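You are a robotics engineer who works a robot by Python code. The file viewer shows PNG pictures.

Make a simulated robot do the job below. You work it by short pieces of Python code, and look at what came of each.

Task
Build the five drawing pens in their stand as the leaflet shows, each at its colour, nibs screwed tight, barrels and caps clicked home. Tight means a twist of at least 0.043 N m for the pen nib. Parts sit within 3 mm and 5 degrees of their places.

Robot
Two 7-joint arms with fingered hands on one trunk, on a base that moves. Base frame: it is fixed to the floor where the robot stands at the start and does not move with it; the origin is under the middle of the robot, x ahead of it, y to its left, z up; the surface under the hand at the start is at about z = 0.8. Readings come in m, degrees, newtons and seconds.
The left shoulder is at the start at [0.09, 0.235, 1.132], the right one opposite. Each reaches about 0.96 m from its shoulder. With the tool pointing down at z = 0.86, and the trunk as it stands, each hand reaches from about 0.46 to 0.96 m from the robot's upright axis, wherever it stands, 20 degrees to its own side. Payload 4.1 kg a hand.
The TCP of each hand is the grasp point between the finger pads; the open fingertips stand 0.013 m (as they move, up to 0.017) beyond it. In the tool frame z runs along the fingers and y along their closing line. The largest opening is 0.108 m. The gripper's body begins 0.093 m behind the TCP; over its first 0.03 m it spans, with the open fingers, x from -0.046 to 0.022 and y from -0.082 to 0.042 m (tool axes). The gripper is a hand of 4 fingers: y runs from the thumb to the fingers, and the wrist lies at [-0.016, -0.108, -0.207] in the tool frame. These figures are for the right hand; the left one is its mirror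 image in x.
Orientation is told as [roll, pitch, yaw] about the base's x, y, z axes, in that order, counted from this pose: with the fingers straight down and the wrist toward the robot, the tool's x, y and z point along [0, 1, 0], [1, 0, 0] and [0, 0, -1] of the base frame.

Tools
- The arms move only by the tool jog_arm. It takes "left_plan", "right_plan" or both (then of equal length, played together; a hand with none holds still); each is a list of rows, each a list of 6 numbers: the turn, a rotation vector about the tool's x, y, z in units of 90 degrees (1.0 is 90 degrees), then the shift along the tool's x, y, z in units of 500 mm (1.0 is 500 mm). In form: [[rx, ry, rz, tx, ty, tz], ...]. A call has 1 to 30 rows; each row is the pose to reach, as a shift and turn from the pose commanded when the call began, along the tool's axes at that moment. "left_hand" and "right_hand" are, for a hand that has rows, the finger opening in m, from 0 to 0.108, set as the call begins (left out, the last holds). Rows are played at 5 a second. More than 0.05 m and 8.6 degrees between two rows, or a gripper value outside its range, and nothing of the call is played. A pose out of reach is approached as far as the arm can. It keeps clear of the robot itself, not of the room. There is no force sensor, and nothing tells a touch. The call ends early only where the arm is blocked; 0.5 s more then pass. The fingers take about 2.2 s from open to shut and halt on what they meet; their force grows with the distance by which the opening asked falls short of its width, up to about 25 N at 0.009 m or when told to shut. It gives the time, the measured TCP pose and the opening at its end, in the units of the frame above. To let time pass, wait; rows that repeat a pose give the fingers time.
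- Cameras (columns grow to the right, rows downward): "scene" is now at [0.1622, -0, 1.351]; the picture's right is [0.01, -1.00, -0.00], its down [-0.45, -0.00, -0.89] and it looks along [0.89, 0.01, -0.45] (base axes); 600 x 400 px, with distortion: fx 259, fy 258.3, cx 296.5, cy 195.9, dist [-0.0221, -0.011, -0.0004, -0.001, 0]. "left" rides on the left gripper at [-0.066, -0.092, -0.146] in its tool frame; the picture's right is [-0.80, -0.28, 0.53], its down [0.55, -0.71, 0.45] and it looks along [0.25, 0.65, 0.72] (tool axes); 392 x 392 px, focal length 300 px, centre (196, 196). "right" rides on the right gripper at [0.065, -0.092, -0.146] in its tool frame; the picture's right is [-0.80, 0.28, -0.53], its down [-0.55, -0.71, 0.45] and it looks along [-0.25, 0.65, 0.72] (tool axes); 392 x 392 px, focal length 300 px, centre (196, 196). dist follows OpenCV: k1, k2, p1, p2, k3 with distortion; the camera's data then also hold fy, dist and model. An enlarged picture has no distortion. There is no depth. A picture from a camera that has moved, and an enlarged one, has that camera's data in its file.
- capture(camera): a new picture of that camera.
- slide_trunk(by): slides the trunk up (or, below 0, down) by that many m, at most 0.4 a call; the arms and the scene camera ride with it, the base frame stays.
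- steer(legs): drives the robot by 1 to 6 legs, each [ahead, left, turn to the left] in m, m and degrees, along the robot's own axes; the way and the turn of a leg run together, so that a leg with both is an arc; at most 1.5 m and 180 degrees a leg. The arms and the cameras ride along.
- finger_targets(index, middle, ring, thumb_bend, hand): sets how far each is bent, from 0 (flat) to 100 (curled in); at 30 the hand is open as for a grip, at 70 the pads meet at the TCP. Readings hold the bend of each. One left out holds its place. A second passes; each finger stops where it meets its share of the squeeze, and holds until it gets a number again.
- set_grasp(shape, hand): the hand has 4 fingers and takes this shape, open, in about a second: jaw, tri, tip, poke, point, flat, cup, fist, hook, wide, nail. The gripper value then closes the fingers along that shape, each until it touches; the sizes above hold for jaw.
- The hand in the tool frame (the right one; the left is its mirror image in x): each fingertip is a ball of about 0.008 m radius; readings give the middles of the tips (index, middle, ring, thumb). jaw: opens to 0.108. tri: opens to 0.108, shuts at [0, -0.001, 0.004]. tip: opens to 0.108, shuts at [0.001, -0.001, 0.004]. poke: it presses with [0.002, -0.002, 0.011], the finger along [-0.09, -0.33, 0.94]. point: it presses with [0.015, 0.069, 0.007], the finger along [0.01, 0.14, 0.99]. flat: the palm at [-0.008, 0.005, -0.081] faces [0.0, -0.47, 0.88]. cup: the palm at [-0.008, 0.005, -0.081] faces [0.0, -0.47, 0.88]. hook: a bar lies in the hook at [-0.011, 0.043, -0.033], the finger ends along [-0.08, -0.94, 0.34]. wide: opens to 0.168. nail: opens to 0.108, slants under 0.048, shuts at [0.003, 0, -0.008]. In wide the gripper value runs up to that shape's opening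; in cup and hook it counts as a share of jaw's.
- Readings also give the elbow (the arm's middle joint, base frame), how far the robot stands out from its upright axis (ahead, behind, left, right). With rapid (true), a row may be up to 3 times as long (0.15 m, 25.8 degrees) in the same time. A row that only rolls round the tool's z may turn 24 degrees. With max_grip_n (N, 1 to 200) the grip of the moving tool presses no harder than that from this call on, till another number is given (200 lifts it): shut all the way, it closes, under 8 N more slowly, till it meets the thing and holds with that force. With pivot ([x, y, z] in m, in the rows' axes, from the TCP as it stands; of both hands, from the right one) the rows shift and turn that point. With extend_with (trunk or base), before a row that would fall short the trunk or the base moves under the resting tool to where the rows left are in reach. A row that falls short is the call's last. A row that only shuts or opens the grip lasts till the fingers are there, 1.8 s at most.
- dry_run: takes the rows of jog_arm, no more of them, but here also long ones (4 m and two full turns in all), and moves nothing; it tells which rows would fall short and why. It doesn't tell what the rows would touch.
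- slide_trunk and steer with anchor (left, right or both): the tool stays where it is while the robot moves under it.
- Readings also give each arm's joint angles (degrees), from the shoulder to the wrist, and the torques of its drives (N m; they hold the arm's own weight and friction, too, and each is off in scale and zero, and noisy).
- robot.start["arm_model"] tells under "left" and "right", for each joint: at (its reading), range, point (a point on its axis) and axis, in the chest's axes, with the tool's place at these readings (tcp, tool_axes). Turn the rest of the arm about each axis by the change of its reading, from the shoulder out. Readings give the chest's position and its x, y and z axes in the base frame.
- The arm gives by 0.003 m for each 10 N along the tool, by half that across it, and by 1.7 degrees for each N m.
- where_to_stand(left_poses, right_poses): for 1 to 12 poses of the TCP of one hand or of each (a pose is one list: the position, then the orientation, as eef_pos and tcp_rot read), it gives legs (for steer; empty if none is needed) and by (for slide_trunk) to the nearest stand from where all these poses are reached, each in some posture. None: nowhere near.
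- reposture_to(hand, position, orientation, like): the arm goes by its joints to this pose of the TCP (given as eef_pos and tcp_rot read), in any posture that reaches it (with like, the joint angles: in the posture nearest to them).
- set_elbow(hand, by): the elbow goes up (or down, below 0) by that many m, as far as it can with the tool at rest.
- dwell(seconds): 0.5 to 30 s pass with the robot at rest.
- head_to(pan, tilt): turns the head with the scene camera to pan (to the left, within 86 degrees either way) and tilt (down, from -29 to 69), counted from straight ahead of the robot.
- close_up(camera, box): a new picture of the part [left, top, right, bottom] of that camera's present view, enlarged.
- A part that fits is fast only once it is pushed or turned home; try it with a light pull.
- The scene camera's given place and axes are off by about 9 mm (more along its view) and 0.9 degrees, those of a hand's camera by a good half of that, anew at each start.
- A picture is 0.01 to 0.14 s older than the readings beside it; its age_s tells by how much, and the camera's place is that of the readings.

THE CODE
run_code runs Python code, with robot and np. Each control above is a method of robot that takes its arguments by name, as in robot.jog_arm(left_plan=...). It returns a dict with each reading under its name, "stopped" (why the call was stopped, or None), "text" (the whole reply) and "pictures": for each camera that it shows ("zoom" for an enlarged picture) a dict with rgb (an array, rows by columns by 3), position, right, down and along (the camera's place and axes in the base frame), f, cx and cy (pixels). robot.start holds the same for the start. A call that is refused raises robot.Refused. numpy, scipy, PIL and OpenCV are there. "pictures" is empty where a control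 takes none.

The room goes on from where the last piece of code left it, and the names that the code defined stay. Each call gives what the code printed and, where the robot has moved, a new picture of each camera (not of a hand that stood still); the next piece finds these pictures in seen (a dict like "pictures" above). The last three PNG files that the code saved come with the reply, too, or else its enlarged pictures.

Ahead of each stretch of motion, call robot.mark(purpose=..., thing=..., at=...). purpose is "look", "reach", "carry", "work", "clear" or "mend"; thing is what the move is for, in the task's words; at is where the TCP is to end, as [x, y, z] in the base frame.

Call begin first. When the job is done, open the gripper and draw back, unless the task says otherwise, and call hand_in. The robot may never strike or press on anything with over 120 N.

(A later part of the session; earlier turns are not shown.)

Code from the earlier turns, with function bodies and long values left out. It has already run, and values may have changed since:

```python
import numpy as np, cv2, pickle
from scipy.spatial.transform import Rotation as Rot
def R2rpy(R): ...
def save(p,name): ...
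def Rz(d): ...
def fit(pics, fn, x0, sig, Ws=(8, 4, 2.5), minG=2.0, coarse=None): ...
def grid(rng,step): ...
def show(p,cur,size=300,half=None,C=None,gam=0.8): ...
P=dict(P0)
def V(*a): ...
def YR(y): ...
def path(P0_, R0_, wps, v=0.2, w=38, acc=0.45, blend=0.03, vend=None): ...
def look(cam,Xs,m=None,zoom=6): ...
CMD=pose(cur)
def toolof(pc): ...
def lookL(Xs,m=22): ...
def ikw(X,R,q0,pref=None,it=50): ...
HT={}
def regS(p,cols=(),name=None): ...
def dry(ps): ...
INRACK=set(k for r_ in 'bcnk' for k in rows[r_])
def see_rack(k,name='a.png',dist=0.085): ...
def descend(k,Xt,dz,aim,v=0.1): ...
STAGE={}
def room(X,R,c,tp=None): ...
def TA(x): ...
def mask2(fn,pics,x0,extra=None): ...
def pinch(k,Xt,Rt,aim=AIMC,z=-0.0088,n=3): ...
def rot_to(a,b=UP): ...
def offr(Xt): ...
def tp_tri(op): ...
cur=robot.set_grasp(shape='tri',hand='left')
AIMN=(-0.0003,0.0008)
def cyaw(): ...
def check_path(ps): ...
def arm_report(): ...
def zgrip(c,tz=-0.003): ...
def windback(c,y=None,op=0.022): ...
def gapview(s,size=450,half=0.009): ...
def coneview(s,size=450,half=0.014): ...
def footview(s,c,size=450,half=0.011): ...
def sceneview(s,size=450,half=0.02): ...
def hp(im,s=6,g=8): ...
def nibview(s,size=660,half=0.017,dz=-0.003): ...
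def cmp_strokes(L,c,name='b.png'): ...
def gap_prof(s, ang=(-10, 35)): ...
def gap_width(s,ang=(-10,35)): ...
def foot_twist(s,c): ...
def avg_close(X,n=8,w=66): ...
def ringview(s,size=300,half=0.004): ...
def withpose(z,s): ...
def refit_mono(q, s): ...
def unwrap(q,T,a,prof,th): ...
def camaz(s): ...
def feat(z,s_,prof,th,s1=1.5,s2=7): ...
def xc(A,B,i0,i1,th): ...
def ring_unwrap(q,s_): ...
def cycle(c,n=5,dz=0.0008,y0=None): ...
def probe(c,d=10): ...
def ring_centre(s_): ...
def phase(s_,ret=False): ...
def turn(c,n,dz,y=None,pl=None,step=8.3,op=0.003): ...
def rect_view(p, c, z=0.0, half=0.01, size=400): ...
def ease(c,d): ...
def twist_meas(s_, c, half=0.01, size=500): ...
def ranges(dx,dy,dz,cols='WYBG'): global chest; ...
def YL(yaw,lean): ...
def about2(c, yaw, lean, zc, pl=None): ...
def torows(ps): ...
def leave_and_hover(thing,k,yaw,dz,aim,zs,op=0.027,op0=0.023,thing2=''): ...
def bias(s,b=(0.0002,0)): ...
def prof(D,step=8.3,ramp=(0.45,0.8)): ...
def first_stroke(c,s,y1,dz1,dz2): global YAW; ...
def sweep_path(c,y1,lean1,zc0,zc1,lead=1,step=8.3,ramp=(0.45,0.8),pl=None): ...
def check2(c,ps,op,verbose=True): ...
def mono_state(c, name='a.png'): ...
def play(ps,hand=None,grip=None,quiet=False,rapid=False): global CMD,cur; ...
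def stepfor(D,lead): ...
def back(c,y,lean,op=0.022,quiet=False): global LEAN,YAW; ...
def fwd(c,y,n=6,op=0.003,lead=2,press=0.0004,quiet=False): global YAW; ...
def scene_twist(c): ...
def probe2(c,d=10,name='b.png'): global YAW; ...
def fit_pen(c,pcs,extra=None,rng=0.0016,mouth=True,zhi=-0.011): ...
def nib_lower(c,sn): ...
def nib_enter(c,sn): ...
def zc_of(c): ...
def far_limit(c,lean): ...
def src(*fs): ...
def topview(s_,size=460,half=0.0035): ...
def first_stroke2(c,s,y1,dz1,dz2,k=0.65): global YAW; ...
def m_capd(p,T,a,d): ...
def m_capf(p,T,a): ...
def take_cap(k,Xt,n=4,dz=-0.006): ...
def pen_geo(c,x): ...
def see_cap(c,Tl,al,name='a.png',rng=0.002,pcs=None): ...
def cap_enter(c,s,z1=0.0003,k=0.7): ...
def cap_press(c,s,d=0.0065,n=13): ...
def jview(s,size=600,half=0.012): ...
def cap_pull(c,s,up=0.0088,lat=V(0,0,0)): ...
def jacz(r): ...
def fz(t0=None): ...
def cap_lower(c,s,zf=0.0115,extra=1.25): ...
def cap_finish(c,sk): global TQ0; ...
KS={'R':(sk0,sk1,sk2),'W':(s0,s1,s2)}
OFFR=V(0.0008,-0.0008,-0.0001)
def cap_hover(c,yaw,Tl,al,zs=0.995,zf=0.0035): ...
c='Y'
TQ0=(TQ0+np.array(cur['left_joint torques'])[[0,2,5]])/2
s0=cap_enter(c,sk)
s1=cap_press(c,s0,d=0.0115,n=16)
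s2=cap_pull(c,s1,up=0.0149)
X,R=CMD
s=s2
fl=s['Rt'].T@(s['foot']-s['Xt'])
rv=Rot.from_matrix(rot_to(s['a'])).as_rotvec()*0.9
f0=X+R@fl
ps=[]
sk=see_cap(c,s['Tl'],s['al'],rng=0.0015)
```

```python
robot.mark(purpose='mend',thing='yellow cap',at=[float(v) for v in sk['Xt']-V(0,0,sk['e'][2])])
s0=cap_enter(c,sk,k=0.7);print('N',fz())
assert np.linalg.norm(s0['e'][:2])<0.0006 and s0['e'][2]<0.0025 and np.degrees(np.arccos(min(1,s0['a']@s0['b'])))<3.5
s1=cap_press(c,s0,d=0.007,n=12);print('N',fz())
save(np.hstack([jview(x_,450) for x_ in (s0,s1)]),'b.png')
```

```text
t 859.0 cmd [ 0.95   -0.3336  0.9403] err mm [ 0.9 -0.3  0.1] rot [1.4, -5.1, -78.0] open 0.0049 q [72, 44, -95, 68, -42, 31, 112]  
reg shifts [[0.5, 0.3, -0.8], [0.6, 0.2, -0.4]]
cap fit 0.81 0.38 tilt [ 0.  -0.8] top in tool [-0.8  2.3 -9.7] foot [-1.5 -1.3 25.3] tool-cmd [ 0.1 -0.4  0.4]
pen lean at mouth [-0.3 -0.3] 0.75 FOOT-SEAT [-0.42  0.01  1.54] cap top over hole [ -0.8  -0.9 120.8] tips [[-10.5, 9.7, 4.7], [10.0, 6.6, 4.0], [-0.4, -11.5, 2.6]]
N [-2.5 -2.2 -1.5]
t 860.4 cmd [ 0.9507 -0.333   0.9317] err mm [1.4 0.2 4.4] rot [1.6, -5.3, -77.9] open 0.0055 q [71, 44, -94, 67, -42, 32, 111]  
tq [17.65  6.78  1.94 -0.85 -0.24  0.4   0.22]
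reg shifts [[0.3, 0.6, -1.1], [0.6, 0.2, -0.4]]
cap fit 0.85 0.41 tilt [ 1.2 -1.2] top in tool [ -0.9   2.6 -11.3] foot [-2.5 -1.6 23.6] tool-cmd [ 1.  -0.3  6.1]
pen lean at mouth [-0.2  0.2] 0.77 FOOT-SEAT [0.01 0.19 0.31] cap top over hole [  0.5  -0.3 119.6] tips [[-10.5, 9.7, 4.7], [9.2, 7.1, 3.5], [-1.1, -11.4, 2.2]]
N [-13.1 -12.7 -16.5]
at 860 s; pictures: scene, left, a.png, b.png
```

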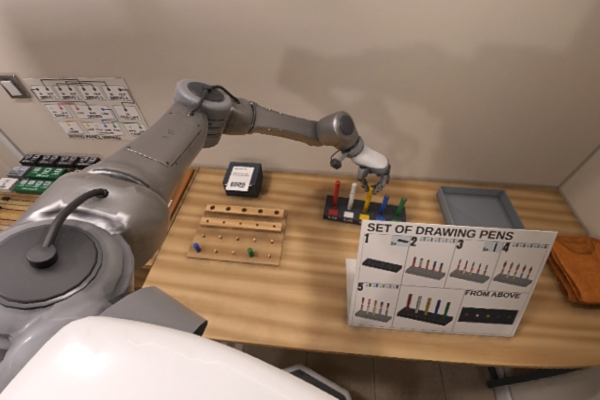

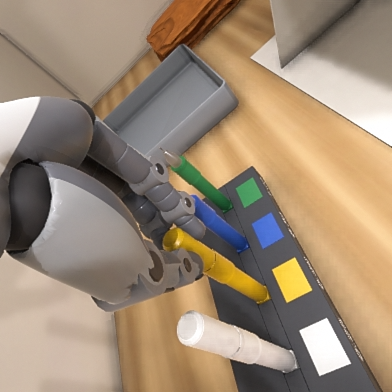

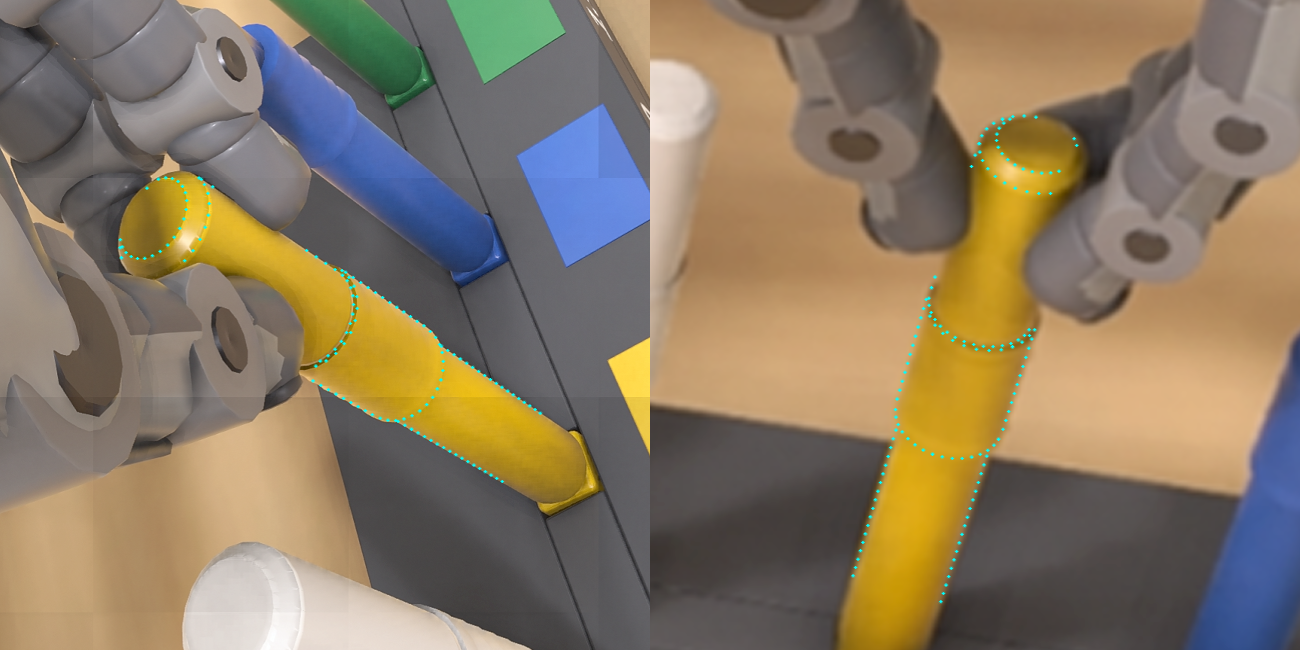

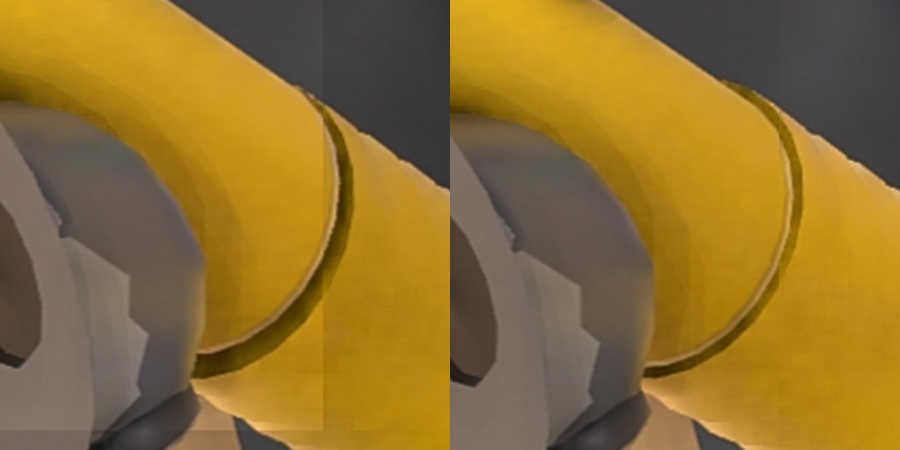

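```python
s2=cap_pull(c,s1,up=0.0092);print('N',fz())
save(np.hstack([jview(x_,450) for x_ in (s0,s1,s2)]),'b.png')
print('twist',twist_meas(s2,c));scene_twist(c);KS['Y']=(s0,s1,s2)
print(room(CMD[0],CMD[1],c,tp_tri(0.022)))
```

```text
t 861.6 cmd [ 0.9507 -0.333   0.9409] err mm [-1.2 -0.  -3.1] rot [1.3, -5.0, -78.0] open 0.0063 q [72, 44, -95, 68, -42, 31, 112]  
tq [27.16  9.42  8.78 -0.42  1.51 -0.41  0.38]
reg shifts [[0.2, 0.0, -1.0], [0.7, 0.2, -0.4]]
cap fit 0.84 0.39 tilt [ 0.5 -1. ] top in tool [-1.1  2.3 -9.7] foot [-2.  -1.4 25.3] tool-cmd [-0.1 -0.  -1.3]
pen lean at mouth [-0.8  0.2] 0.72 FOOT-SEAT [-0.05  0.22  0.42] cap top over hole [ -0.7  -0.1 119.7] tips [[-10.5, 9.7, 4.7], [9.5, 6.7, 3.0], [-1.1, -11.4, 2.2]]
N [2.9 2.8 3.2]
twist [(1, np.float64(0.81), np.float64(2.25)), (2, np.float64(0.58), np.float64(2.5))]
   scene: stand shift [ 0.7  0.2 -0.5] twist 2.5
{'B': np.float64(23.3), 'W': np.float64(4.6), 'R': np.float64(52.7), 'G': np.float64(72.7)}
at 862 s; pictures: scene, a.png, b.png
```

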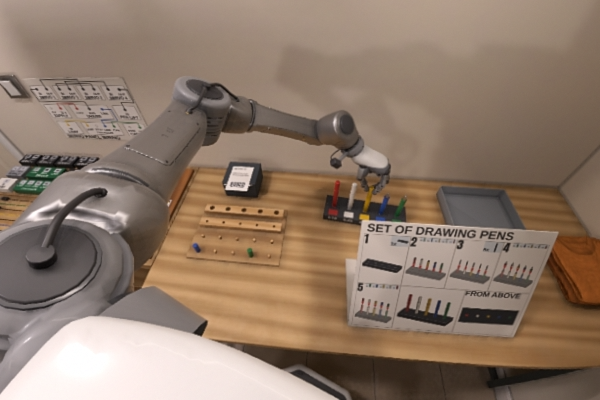

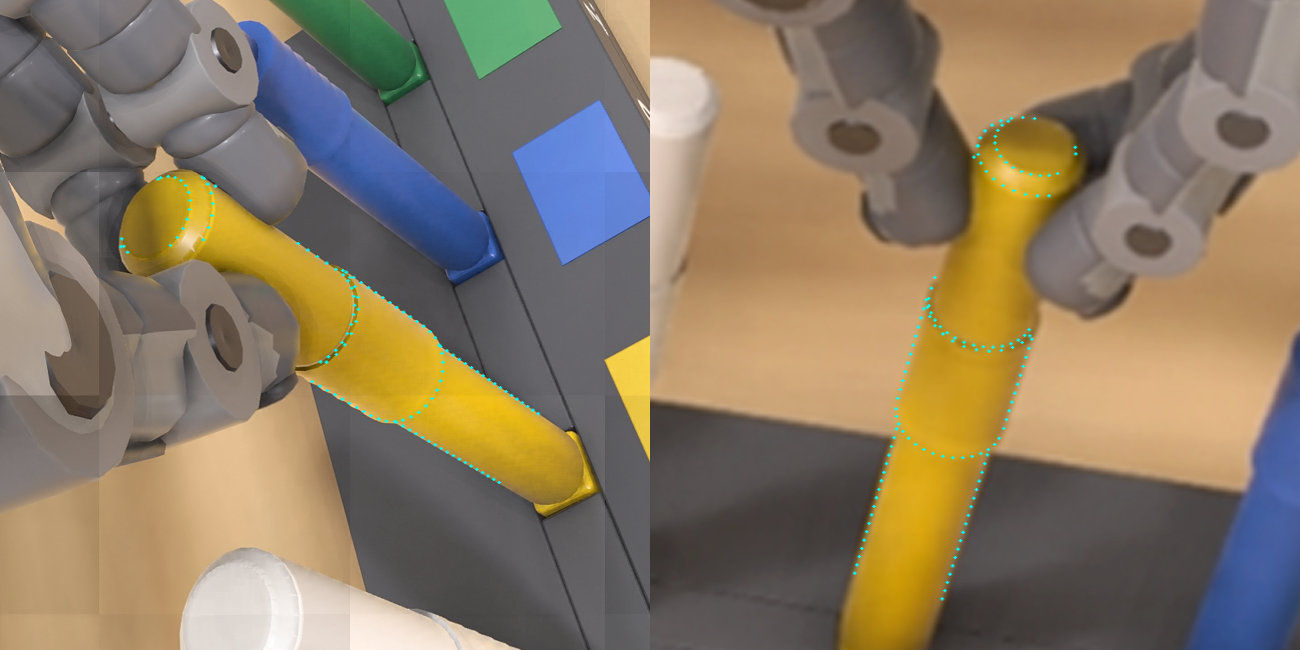

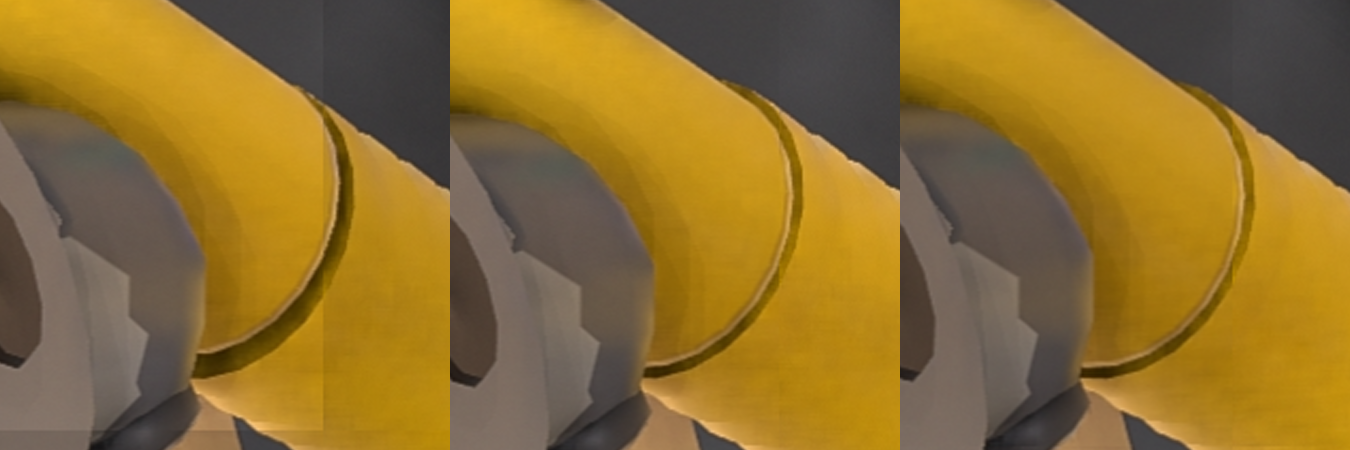

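```python
STAGE['Y']='k';HT['Y']=0.12
print(robot.start['arm_model']['left']['range'])
def plan_leave(k,yaw,dz,aim,zs):
    X,R=CMD;Rn=YR(yaw);t=P[k]-Rn@V(aim[0],aim[1],0)-OFFR;t[2]=P[k][2]+dz
    d=(t-X);d[2]=0;L=np.linalg.norm(d);d/=L
    mid=V(0.885,-0.19,zs) if X[1]<-0.26 else V(X[0],X[1],zs)+d*0.06
    y_mid=np.clip(R2rpy(R)[2],-100,-70)
    wps=[(V(X[0],X[1],zs+0.004),R),(mid,YR(y_mid if X[1]>=-0.26 else -76)),(V(t[0],t[1],max(t[2]+0.03,0.9)),Rn),(t,Rn)]
    return path(X,R,wps,v=0.2,blend=0.02)
for y in (-35,-45,-55,-65):
    ps=plan_leave('kB',y,0.017,AIMN,0.986);q=np.array(cur['left_joint angles']);o=[]
    for i,(X_,R_) in enumerate(ps):
        q,ok=ikw(X_,R_,q,it=25)
        if i%4==3 or i==len(ps)-1: o.append((np.round(q).astype(int).tolist(),bool(ok)))
    print(y,len(ps),o[-4:]);print('   ',dry(ps)[:300])
```

```text
[[-66.0, 170.0], [-23.0, 147.0], [-147.0, 147.0], [2.0, 144.0], [-164.0, 164.0], [-115.0, 115.0], [-172.0, 172.0]]
-35 21 [([57, 90, -98, 108, -51, 15, 120], True), ([-1, 101, -55, 119, -9, 2, 74], True), ([-36, 91, -24, 112, -15, 4, 73], True), ([-34, 90, -26, 111, -15, 4, 73], True)]
    every row is in reach
-45 20 [([67, 74, -94, 95, -52, 30, 120], True), ([51, 91, -93, 108, -46, 18, 110], True), ([-2, 104, -58, 122, 20, 5, 39], True), ([-23, 97, -40, 117, 27, 5, 28], True)]
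    every row is in reach
-55 20 [([67, 73, -93, 94, -51, 32, 118], True), ([50, 91, -90, 107, -45, 22, 104], True), ([20, 104, -81, 116, 2, 14, 50], True), ([8, 101, -76, 115, 24, 14, 25], True)]
    every row is in reach
-65 20 [([66, 73, -93, 93, -51, 33, 116], True), ([49, 90, -88, 105, -44, 27, 99], True), ([24, 102, -83, 111, -11, 23, 57], True), ([12, 99, -79, 107, 2, 23, 40], True)]
    every row is in reach
at 862 s; pictures: scene
```

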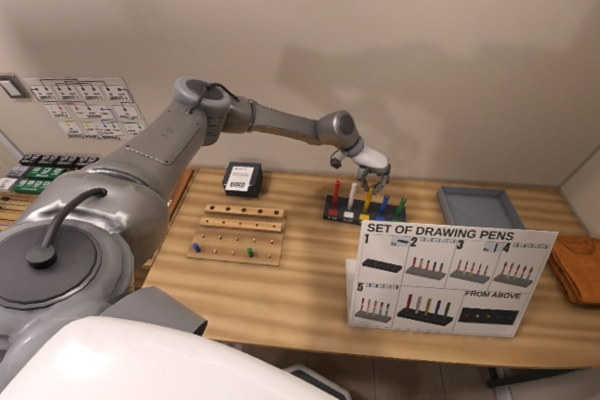

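```python
Xt,Rt,q=leave_and_hover('yellow cap','kB',-70,0.017,AIMN,0.986,op=0.025,op0=0.022,thing2='blue cap')
```

```text
room on the way out 10.0
t 868.5 cmd [0.6215 0.1112 0.8614] err mm [ 0.5  0.1 -0.2] rot [-0.3, -0.1, -70.4] open 0.0246 q [20, 99, -86, 105, -3, 26, 41]  
regR 35 0.83 0.16 shift [-1.6  1.6  1.2] turn [-0.7  -0.99  0.01]
kB in tool [-1.4 -1.2 15.5] tool-cmd [ 2.8 -2.4 -1.6] rpy [ -0.96   0.91 -70.36] tips [[-9.1, 19.9, 4.6], [1.5, -21.2, 3.0]]
at 869 s; pictures: scene, left, a.png
```

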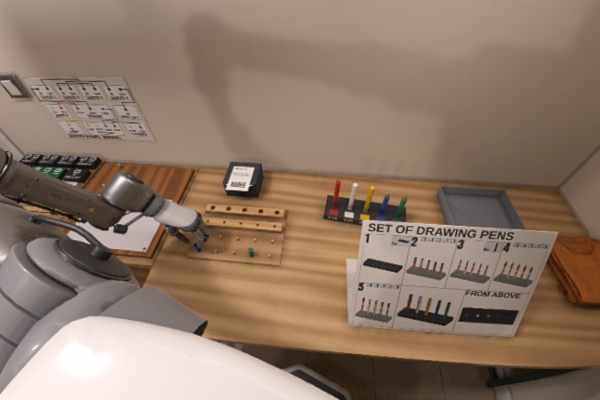

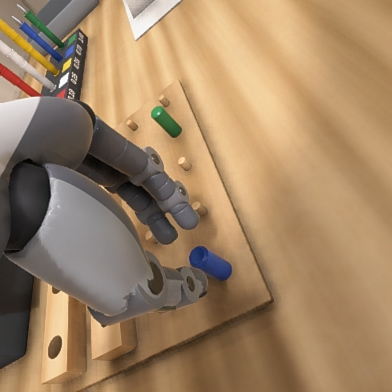

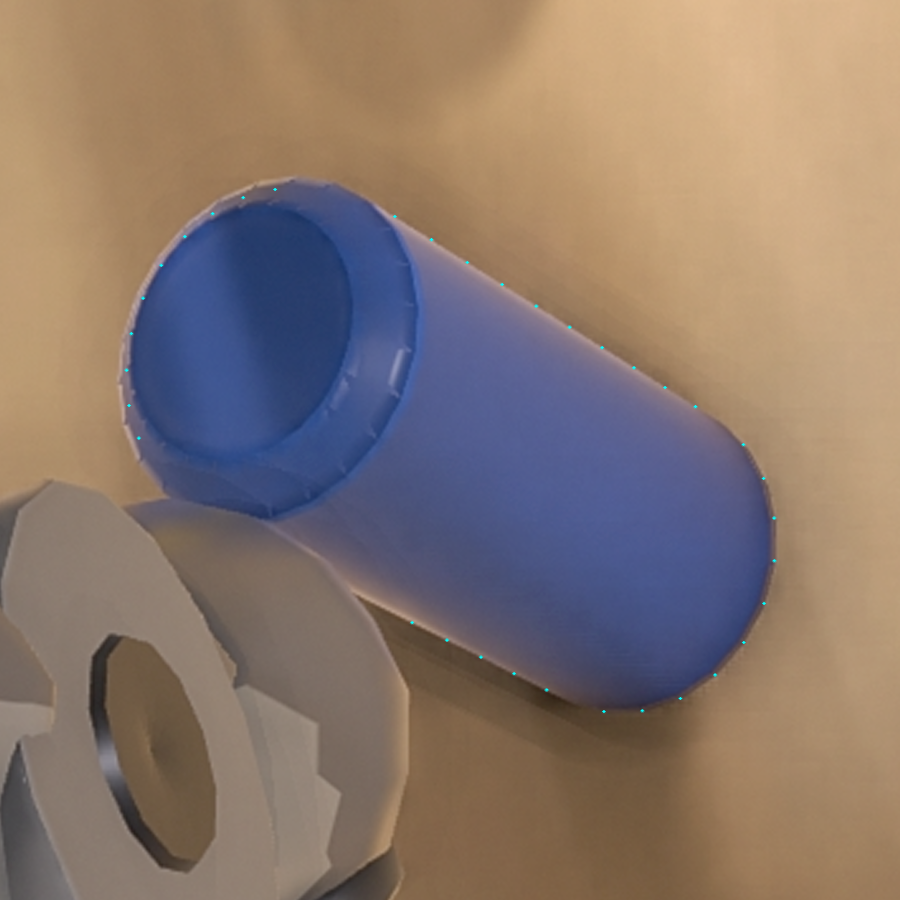

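```python
Xt,Rt,q=see_rack('kB',dist=0.2)
def take_cap(k,Xt,n=4,dz=-0.0052,dist=0.2):
    descend(k,offr(Xt),dz,AIMN)
    Xt,Rt,q=see_rack(k,dist=dist,name='c.png')
    pinch(k,Xt,Rt,aim=AIMN,z=dz,n=n)
    p=lookL([P[k]+V(0,0,0.01),P[k]-V(0,0,0.04)],30);X,R=toolof(p)
    zt=(Rt.T@(P[k]-Xt))[2];f0=lambda p,x:m_capf(p,X+R@V(x[0],x[1],dz-0.001),R@V(x[2],x[3],-1)/np.linalg.norm([x[2],x[3],1]))
    x=V(AIMN[0],AIMN[1],0,0)
    for Ws,co in (((8,5),grid(0.002,0.0005)),((3,2,2),None)):
        fn=mask2(f0,[p],x);x,inf=fit([p],fn,x,[.002,.002,.04,.04],Ws=Ws,coarse=co)
    save(show(p,fn(p,x),700,half=0.03),'a.png')
    print('cap in tool',np.round(x[:2]*1000,1),'tilt',np.round(np.degrees(x[2:]),1),'fit',inf['inl'],'z before',round(zt*1000,1))
    return V(x[0],x[1],dz-0.001),V(x[2],x[3],-1)/np.linalg.norm([x[2],x[3],1])
Tl,al=take_cap('kB',Xt)
```

```text
regR 75 0.8 0.35 shift [-0.5  0.8 -0.7] turn [ 0.01 -0.14  0.07]
kB in tool [-0.5  0.3 17.4] tool-cmd [ 1.3 -1.1  0.4] rpy [ -0.39  -0.05 -70.41] tips [[-9.1, 19.9, 4.6], [1.5, -21.2, 3.0]]
t 869.4 cmd [0.6213 0.1113 0.8392] err mm [-0.8  1.2 -0.8] rot [-0.3, -0.2, -70.4] open 0.0246 q [19, 96, -86, 103, -2, 26, 39]  
regR 77 0.81 0.32 shift [-0.6  1.9 -0.1] turn [-0.03  0.01  0.01]
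kB in tool [ 0.3  1.3 -5.9] tool-cmd [ 0.2 -0.7 -0.6] rpy [ -0.31  -0.2  -70.38] tips [[-9.1, 19.9, 4.6], [1.5, -21.2, 3.0]]
t 871.0 cmd [0.6218 0.1112 0.8396] err mm [-1.3  0.1 -0.6] rot [-0.3, -0.1, -70.3] open 0.008 q [19, 96, -86, 103, -2, 26, 39]  
held? tips [[-9.7, 8.8, 4.5], [8.9, 10.5, 3.9], [0.5, -14.2, 3.0]] open 0.008
cap in tool [1.6 0.1] tilt [2.6 0.3] fit 0.5 z before -5.9
at 871 s; pictures: scene, left, c.png, a.png
```

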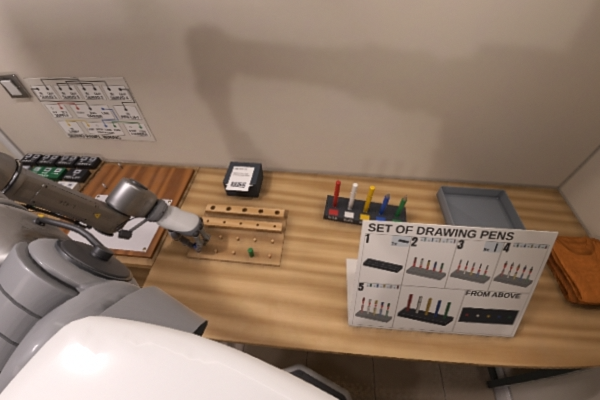

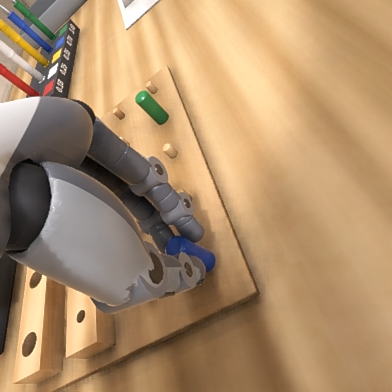

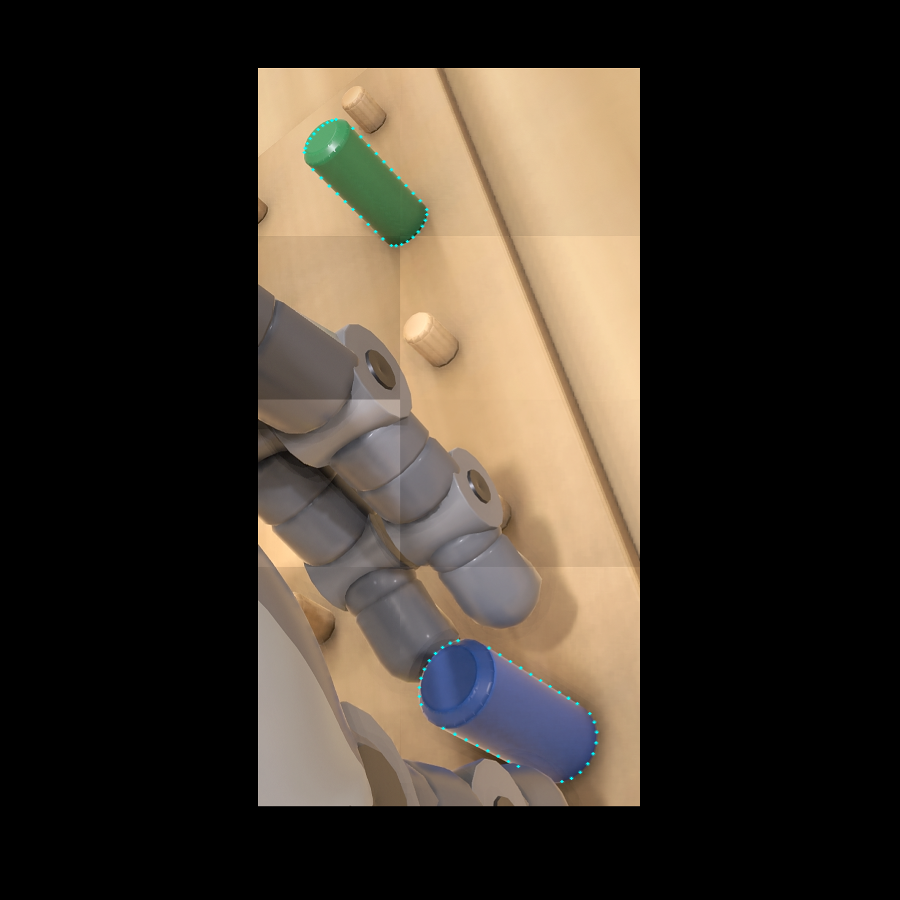

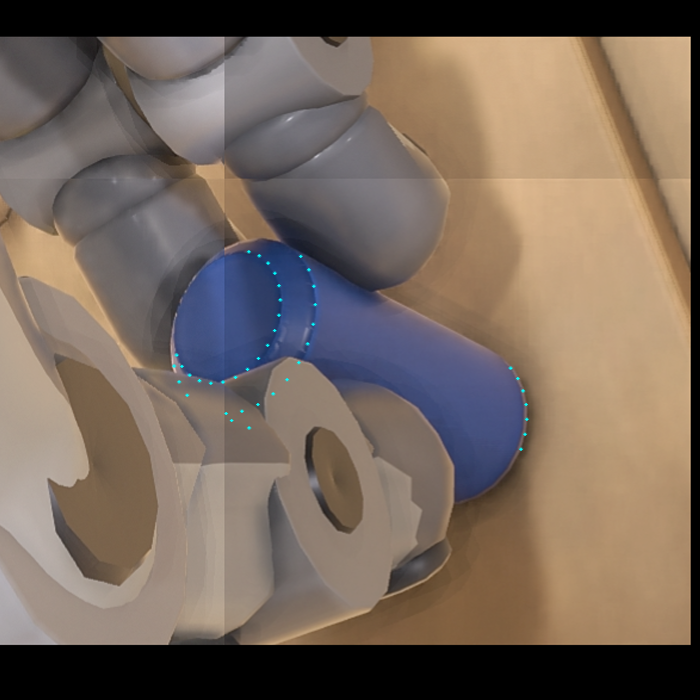

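```python
INRACK.discard('kB');c='B'
cap_hover(c,-80,Tl,al);arm_report()
sk=see_cap(c,V(0,0.001,-0.007),V(0,0.075,-1)/np.hypot(0.075,1),name='b.png');TQ0=np.array(cur['left_joint torques'])[[0,2,5]]
```

```text
t 876.8 cmd [ 0.9593 -0.3858  0.9705] err mm [-0.4 -1.  -1.8] rot [-0.1, -4.7, -80.1] open 0.0087 q [70, 37, -80, 61, -58, 43, 121]  
  leaflet 129 wall 80 tq [25.94, 8.64, 7.31, 0.51, 1.43, -0.3, 0.27]
reg shifts [[-0.5, 0.6, -1.6], [0.6, 0.1, -0.5]]
cap fit 0.86 0.51 tilt [4.2 2.6] top in tool [ 2.4  0.7 -6.5] foot [-0.4 -1.  28.6] tool-cmd [ 0.6 -1.1  0.3]
pen lean at mouth [0.  0.1] 0.8 FOOT-SEAT [ 0.56 -2.51 28.37] cap top over hole [  3.2  -0.8 147.6] tips [[-10.6, 8.1, 3.6], [10.3, 11.4, 3.9], [-0.2, -13.1, 4.0]]
at 877 s; pictures: scene, left, b.png
```

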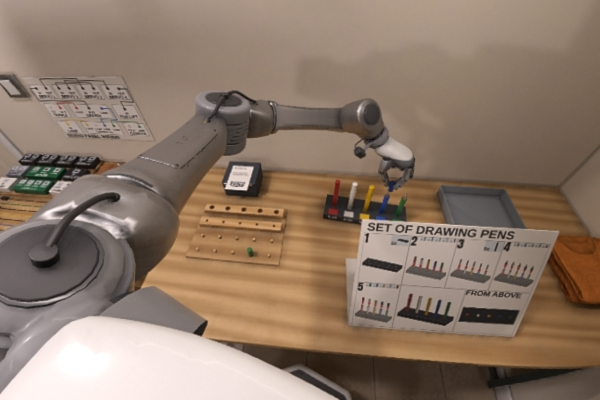

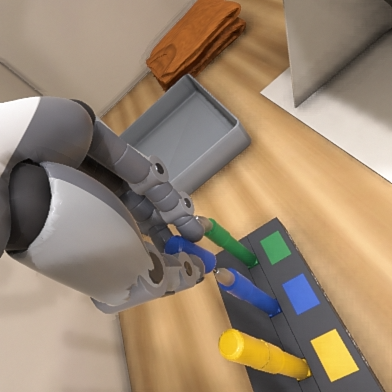

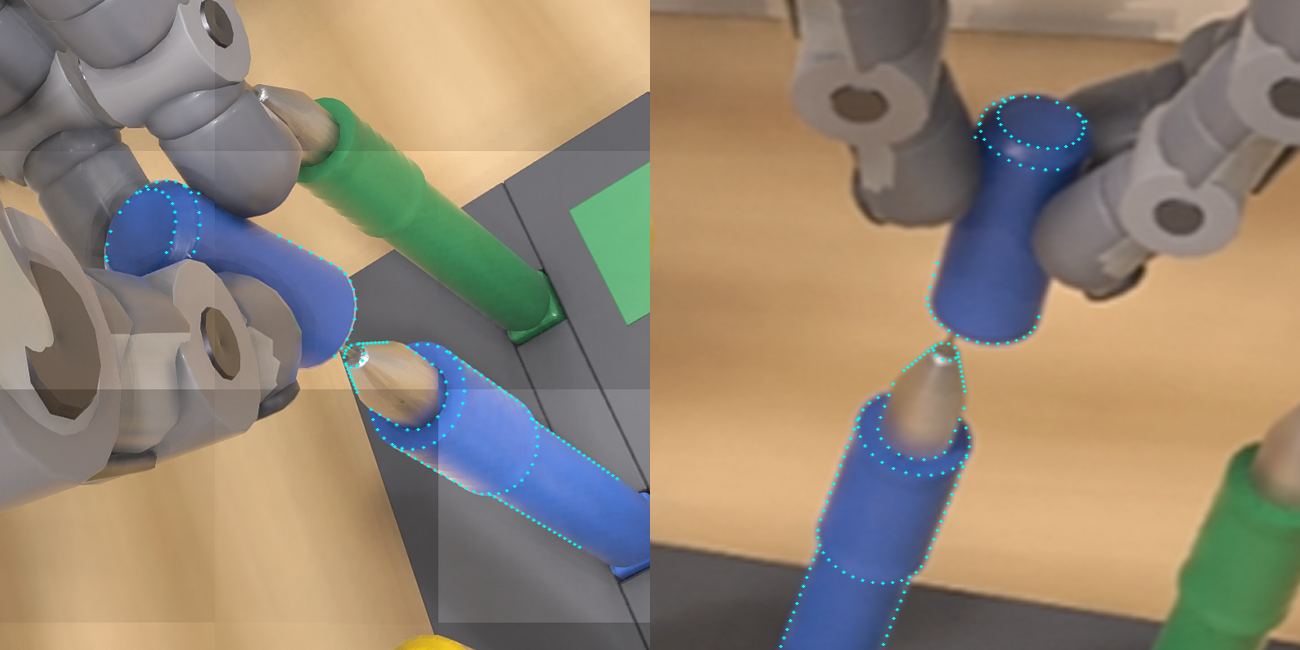

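```python
sk=cap_lower(c,sk,extra=0.85);print('N',fz());arm_report()
```

```text
t 878.1 cmd [ 0.957  -0.3844  0.9536] err mm [-0.1  0.3 -1. ] rot [3.5, -3.0, -80.4] open 0.0081 q [70, 37, -83, 63, -62, 39, 124]  
reg shifts [[0.1, -0.2, -1.2], [0.6, 0.2, -0.5]]
cap fit 0.85 0.47 tilt [0.8 0.7] top in tool [ 2.5  0.8 -6.3] foot [-0.3 -0.6 28.7] tool-cmd [-0.5 -0.3  0.9]
pen lean at mouth [-0.1  0.1] 0.82 FOOT-SEAT [-0.84  0.35 11.95] cap top over hole [ -0.5   1.  131.2] tips [[-10.6, 8.1, 3.6], [10.3, 11.4, 3.9], [-0.2, -13.1, 4.0]]
N [ 0.7 -0.4  4. ]
  leaflet 112 wall 91 tq [26.35, 8.49, 7.15, 0.9, 1.34, -0.58, 0.35]
at 878 s; pictures: scene, left, a.png
```

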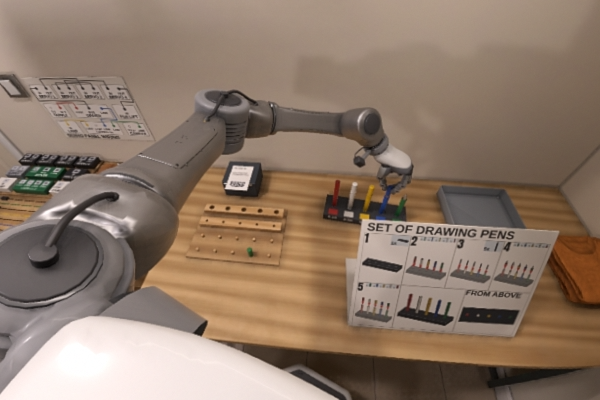

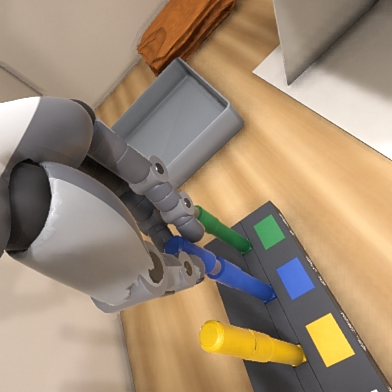

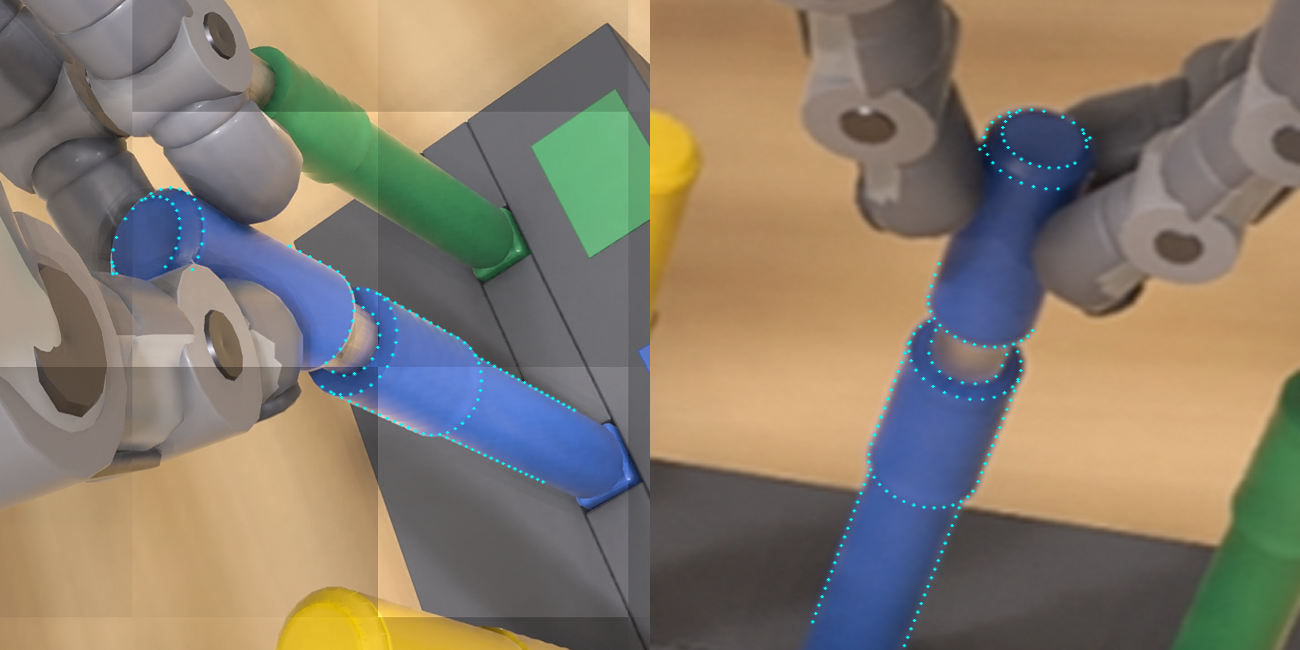

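```python
def cap_finish(c,sk,k=0.4):
    global TQ0
    TQ0=(TQ0+np.array(cur['left_joint torques'])[[0,2,5]])/2
    s0=cap_enter(c,sk,k=k);print('N',fz())
    assert np.linalg.norm(s0['e'][:2])<0.0006 and s0['e'][2]<0.0025 and np.degrees(np.arccos(min(1,s0['a']@s0['b'])))<3.0
    s1=cap_press(c,s0,d=0.007,n=12);F=-fz()[:2].mean();print('N',fz())
    if s1['e'][2]>0.0007 or F<8:
        save(np.hstack([jview(x_,450) for x_ in (s0,s1)]),'b.png');print('NOT DOWN');return s0,s1,None
    s2=cap_pull(c,s1,up=0.0076*(F+2.8)/F);print('N',fz())
    save(np.hstack([jview(x_,450) for x_ in (s0,s1,s2)]),'b.png')
    print('twist',twist_meas(s2,c));scene_twist(c);print(room(CMD[0],CMD[1],c,tp_tri(0.022)))
    return s0,s1,s2
s0,s1,s2=KS[c]=cap_finish(c,sk)
```

```text
t 879.8 cmd [ 0.9576 -0.3848  0.9419] err mm [-1.   1.4  0.9] rot [4.0, -2.7, -80.3] open 0.0076 q [70, 37, -83, 62, -62, 38, 123]  
reg shifts [[-0.0, 1.1, -1.2], [0.7, 0.2, -0.6]]
cap fit 0.85 0.36 tilt [0.  0.3] top in tool [ 2.4  0.7 -6.8] foot [-0.1 -0.8 28.3] tool-cmd [-0.7  0.5  1.8]
pen lean at mouth [-0.2  0.5] 0.87 FOOT-SEAT [-0.11  0.59  1.6 ] cap top over hole [ -0.3   1.4 120.9] tips [[-10.6, 8.1, 3.6], [10.3, 11.4, 3.9], [-0.2, -13.1, 4.0]]
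N [-0.3 -1.4 -3.1]
t 881.5 cmd [ 0.9578 -0.386   0.9333] err mm [1.7 1.5 5.7] rot [4.2, -2.9, -80.3] open 0.0085 q [69, 36, -83, 61, -61, 38, 122]  
tq [19.55  7.06  2.7  -0.21 -0.14  0.25  0.21]
reg shifts [[0.7, 0.4, -1.2], [0.7, 0.1, -0.6]]
cap fit 0.79 0.37 tilt [ 1.8 -1.1] top in tool [ 2.9  1.8 -8.6] foot [-0.6 -0.9 26.3] tool-cmd [0.9 0.3 6.7]
pen lean at mouth [0.6 0. ] 0.85 FOOT-SEAT [ 0.19 -0.12 -0.07] cap top over hole [  2.   -0.8 119.2] tips [[-8.7, 8.6, 3.8], [9.9, 9.3, 2.7], [-1.6, -10.5, 2.8]]
N [-10.9 -10.4 -10.1]
t 882.8 cmd [ 0.9578 -0.386   0.9429] err mm [ 0.6  0.3 -2.6] rot [3.9, -2.7, -80.3] open 0.0085 q [70, 36, -83, 62, -62, 38, 123]  
tq [27.47  8.43  8.54  0.96  1.57 -0.72  0.25]
reg shifts [[0.6, 0.3, -0.8], [0.6, 0.1, -0.6]]
cap fit 0.82 0.42 tilt [ 1.3 -1.6] top in tool [ 2.7  1.6 -6.9] foot [-0.4 -1.1 28. ] tool-cmd [-0.2  0.  -1. ]
pen lean at mouth [-0.  -0.1] 0.82 FOOT-SEAT [ 0.1  -0.01  0.1 ] cap top over hole [  0.9  -1.  119.4] tips [[-8.7, 8.6, 3.8], [10.0, 9.7, 4.0], [-1.2, -11.5, 2.1]]
N [2.2 3.  4.1]
twist [(1, np.float64(0.79), np.float64(4.0)), (2, np.float64(0.61), np.float64(3.75))]
   scene: stand shift [ 0.6  0.1 -0.6] twist 4.25
{'Y': np.float64(8.5), 'W': np.float64(56.2), 'R': np.float64(102.5), 'G': np.float64(21.6)}
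at 883 s; pictures: scene, left, a.png, b.png
```

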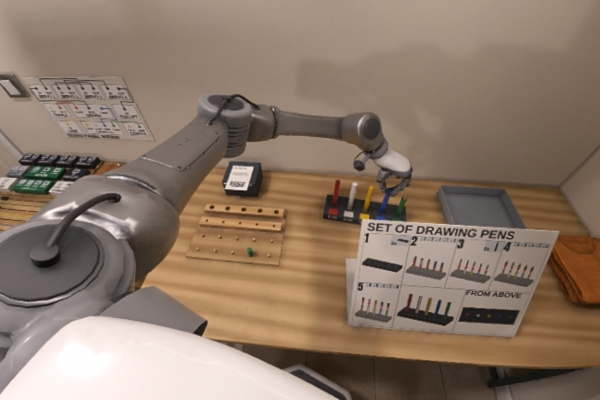

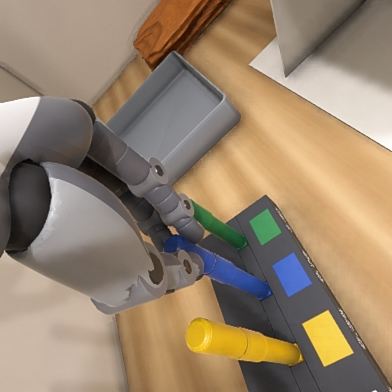

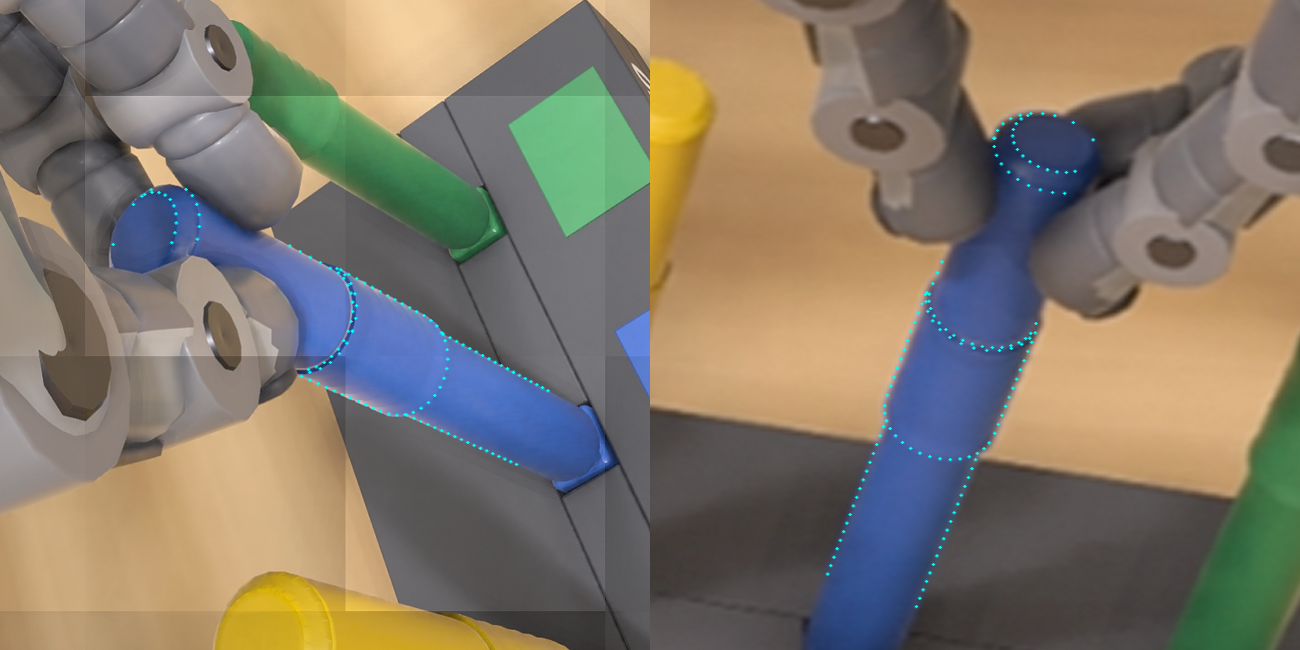

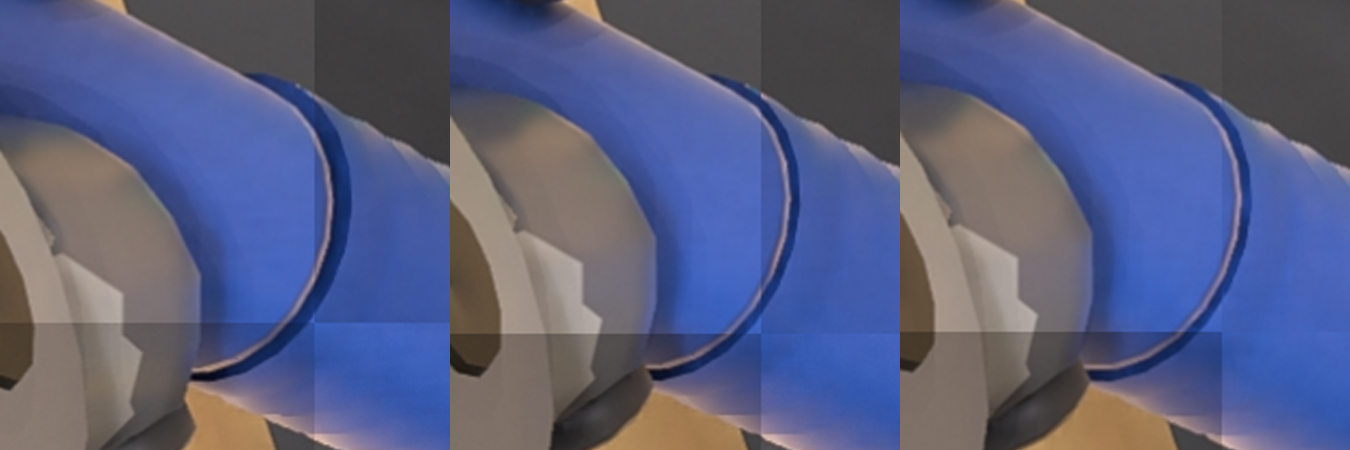

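```python
STAGE['B']='k';HT['B']=0.12
p=s2['pcs'][0]
import io,contextlib
with contextlib.redirect_stdout(io.StringIO()): ps_=regS(look('scene',[P['hR']+V(0,0,0.13),P['hG']+V(0,0,0.13),P['hR']+V(-0.05,0.035,0),P['hG']+V(0.05,-0.035,0),P['hR']+V(0.05,0.04,0)],8),'RWYBG')
def gam(im,g=0.7): return (255*(im/255.)**g).astype(np.uint8)
save(gam(np.hstack([rect_view(p,k,0.0025,half=0.011,size=700) for k in 'BG'])),'a.png')
save(gam(np.hstack([rect_view(ps_,k,0.0025,half=0.012,size=300) for k in 'RWYBG'])),'b.png')
for k in 'RWYBG': print(k,twist_meas(dict(pcs=[ps_]),k))
print(twist_meas(s2,'G'))
```

```text
R [(2, np.float64(1.0), np.float64(0.0))]
W [(2, np.float64(1.0), np.float64(2.0))]
Y [(2, np.float64(0.98), np.float64(2.25))]
B [(2, np.float64(0.97), np.float64(1.75))]
G [(2, np.float64(0.94), np.float64(2.75))]
[(1, np.float64(0.89), np.float64(2.25))]
at 883 s; pictures: a.png, b.png
```

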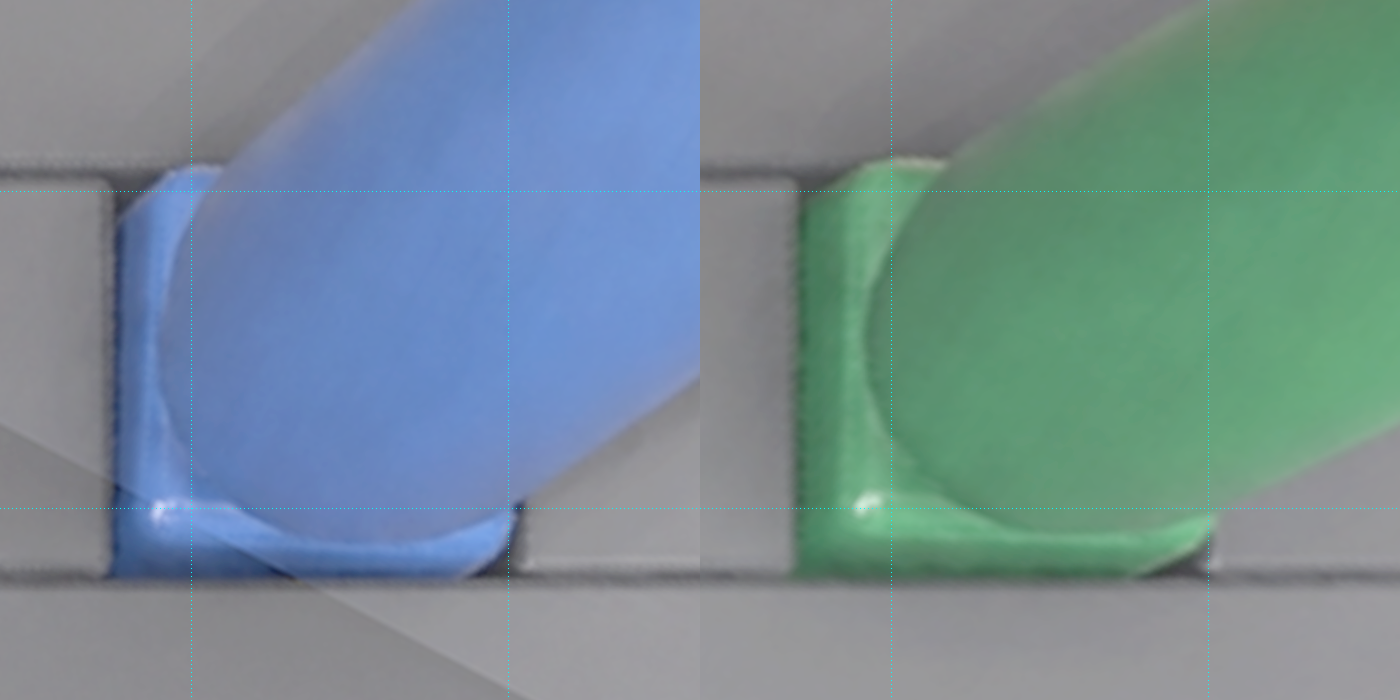

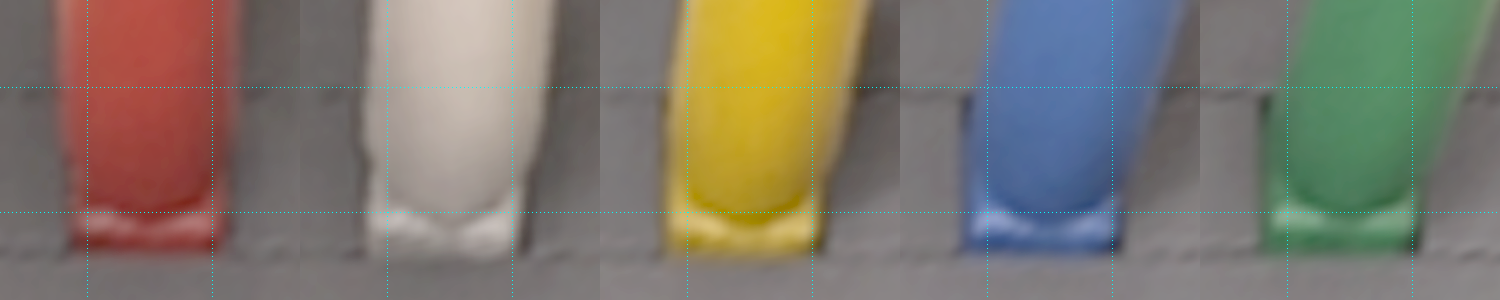

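```python
def untwist(c,s,d=7,dz=0.0016):
    X,R=CMD;G=s['T']-s['a']*0.010;pl=s['Rt'].T@(G-s['Xt']);g=X+R@pl;ps=[]
    for f,h in ((0.2,0.7),(0.65,1),(1,1)):
        Ri=Rz(d*f)@R;ps.append((g-V(0,0,dz*h)-Ri@pl,Ri))
    play(ps);s3=see_cap(c,s['Tl'],s['al'],rng=0.001);print('N',fz(),'twist',twist_meas(s3,c))
    save(np.hstack([gam(rect_view(s3['pcs'][0],c,0.0025,half=0.011,size=600)),jview(s3,600)]),'b.png');return s3
s3=untwist(c,s2)
```

```text
t 883.9 cmd [ 0.9577 -0.3862  0.9413] err mm [ 1.   0.8 -1.3] rot [4.3, -2.9, -73.2] open 0.0084 q [72, 38, -87, 66, -66, 32, 135]  
reg shifts [[0.0, 0.1, -1.6], [0.7, 0.2, -0.6]]
cap fit 0.76 0.55 tilt [ 1.4 -1.1] top in tool [ 2.4  1.4 -7.8] foot [-0.8 -1.4 27.2] tool-cmd [0.2 0.4 0.5]
pen lean at mouth [ 0.2 -0. ] 0.87 FOOT-SEAT [-0.24  0.35  0.76] cap top over hole [  0.9  -0.3 120. ] tips [[-8.7, 8.6, 3.8], [10.0, 9.7, 4.0], [-1.2, -11.5, 2.1]]
N [-0.1  1.   0.5] twist [(1, np.float64(0.71), np.float64(3.25)), (2, np.float64(0.71), np.float64(3.75))]
at 884 s; pictures: scene, left, a.png, b.png
```

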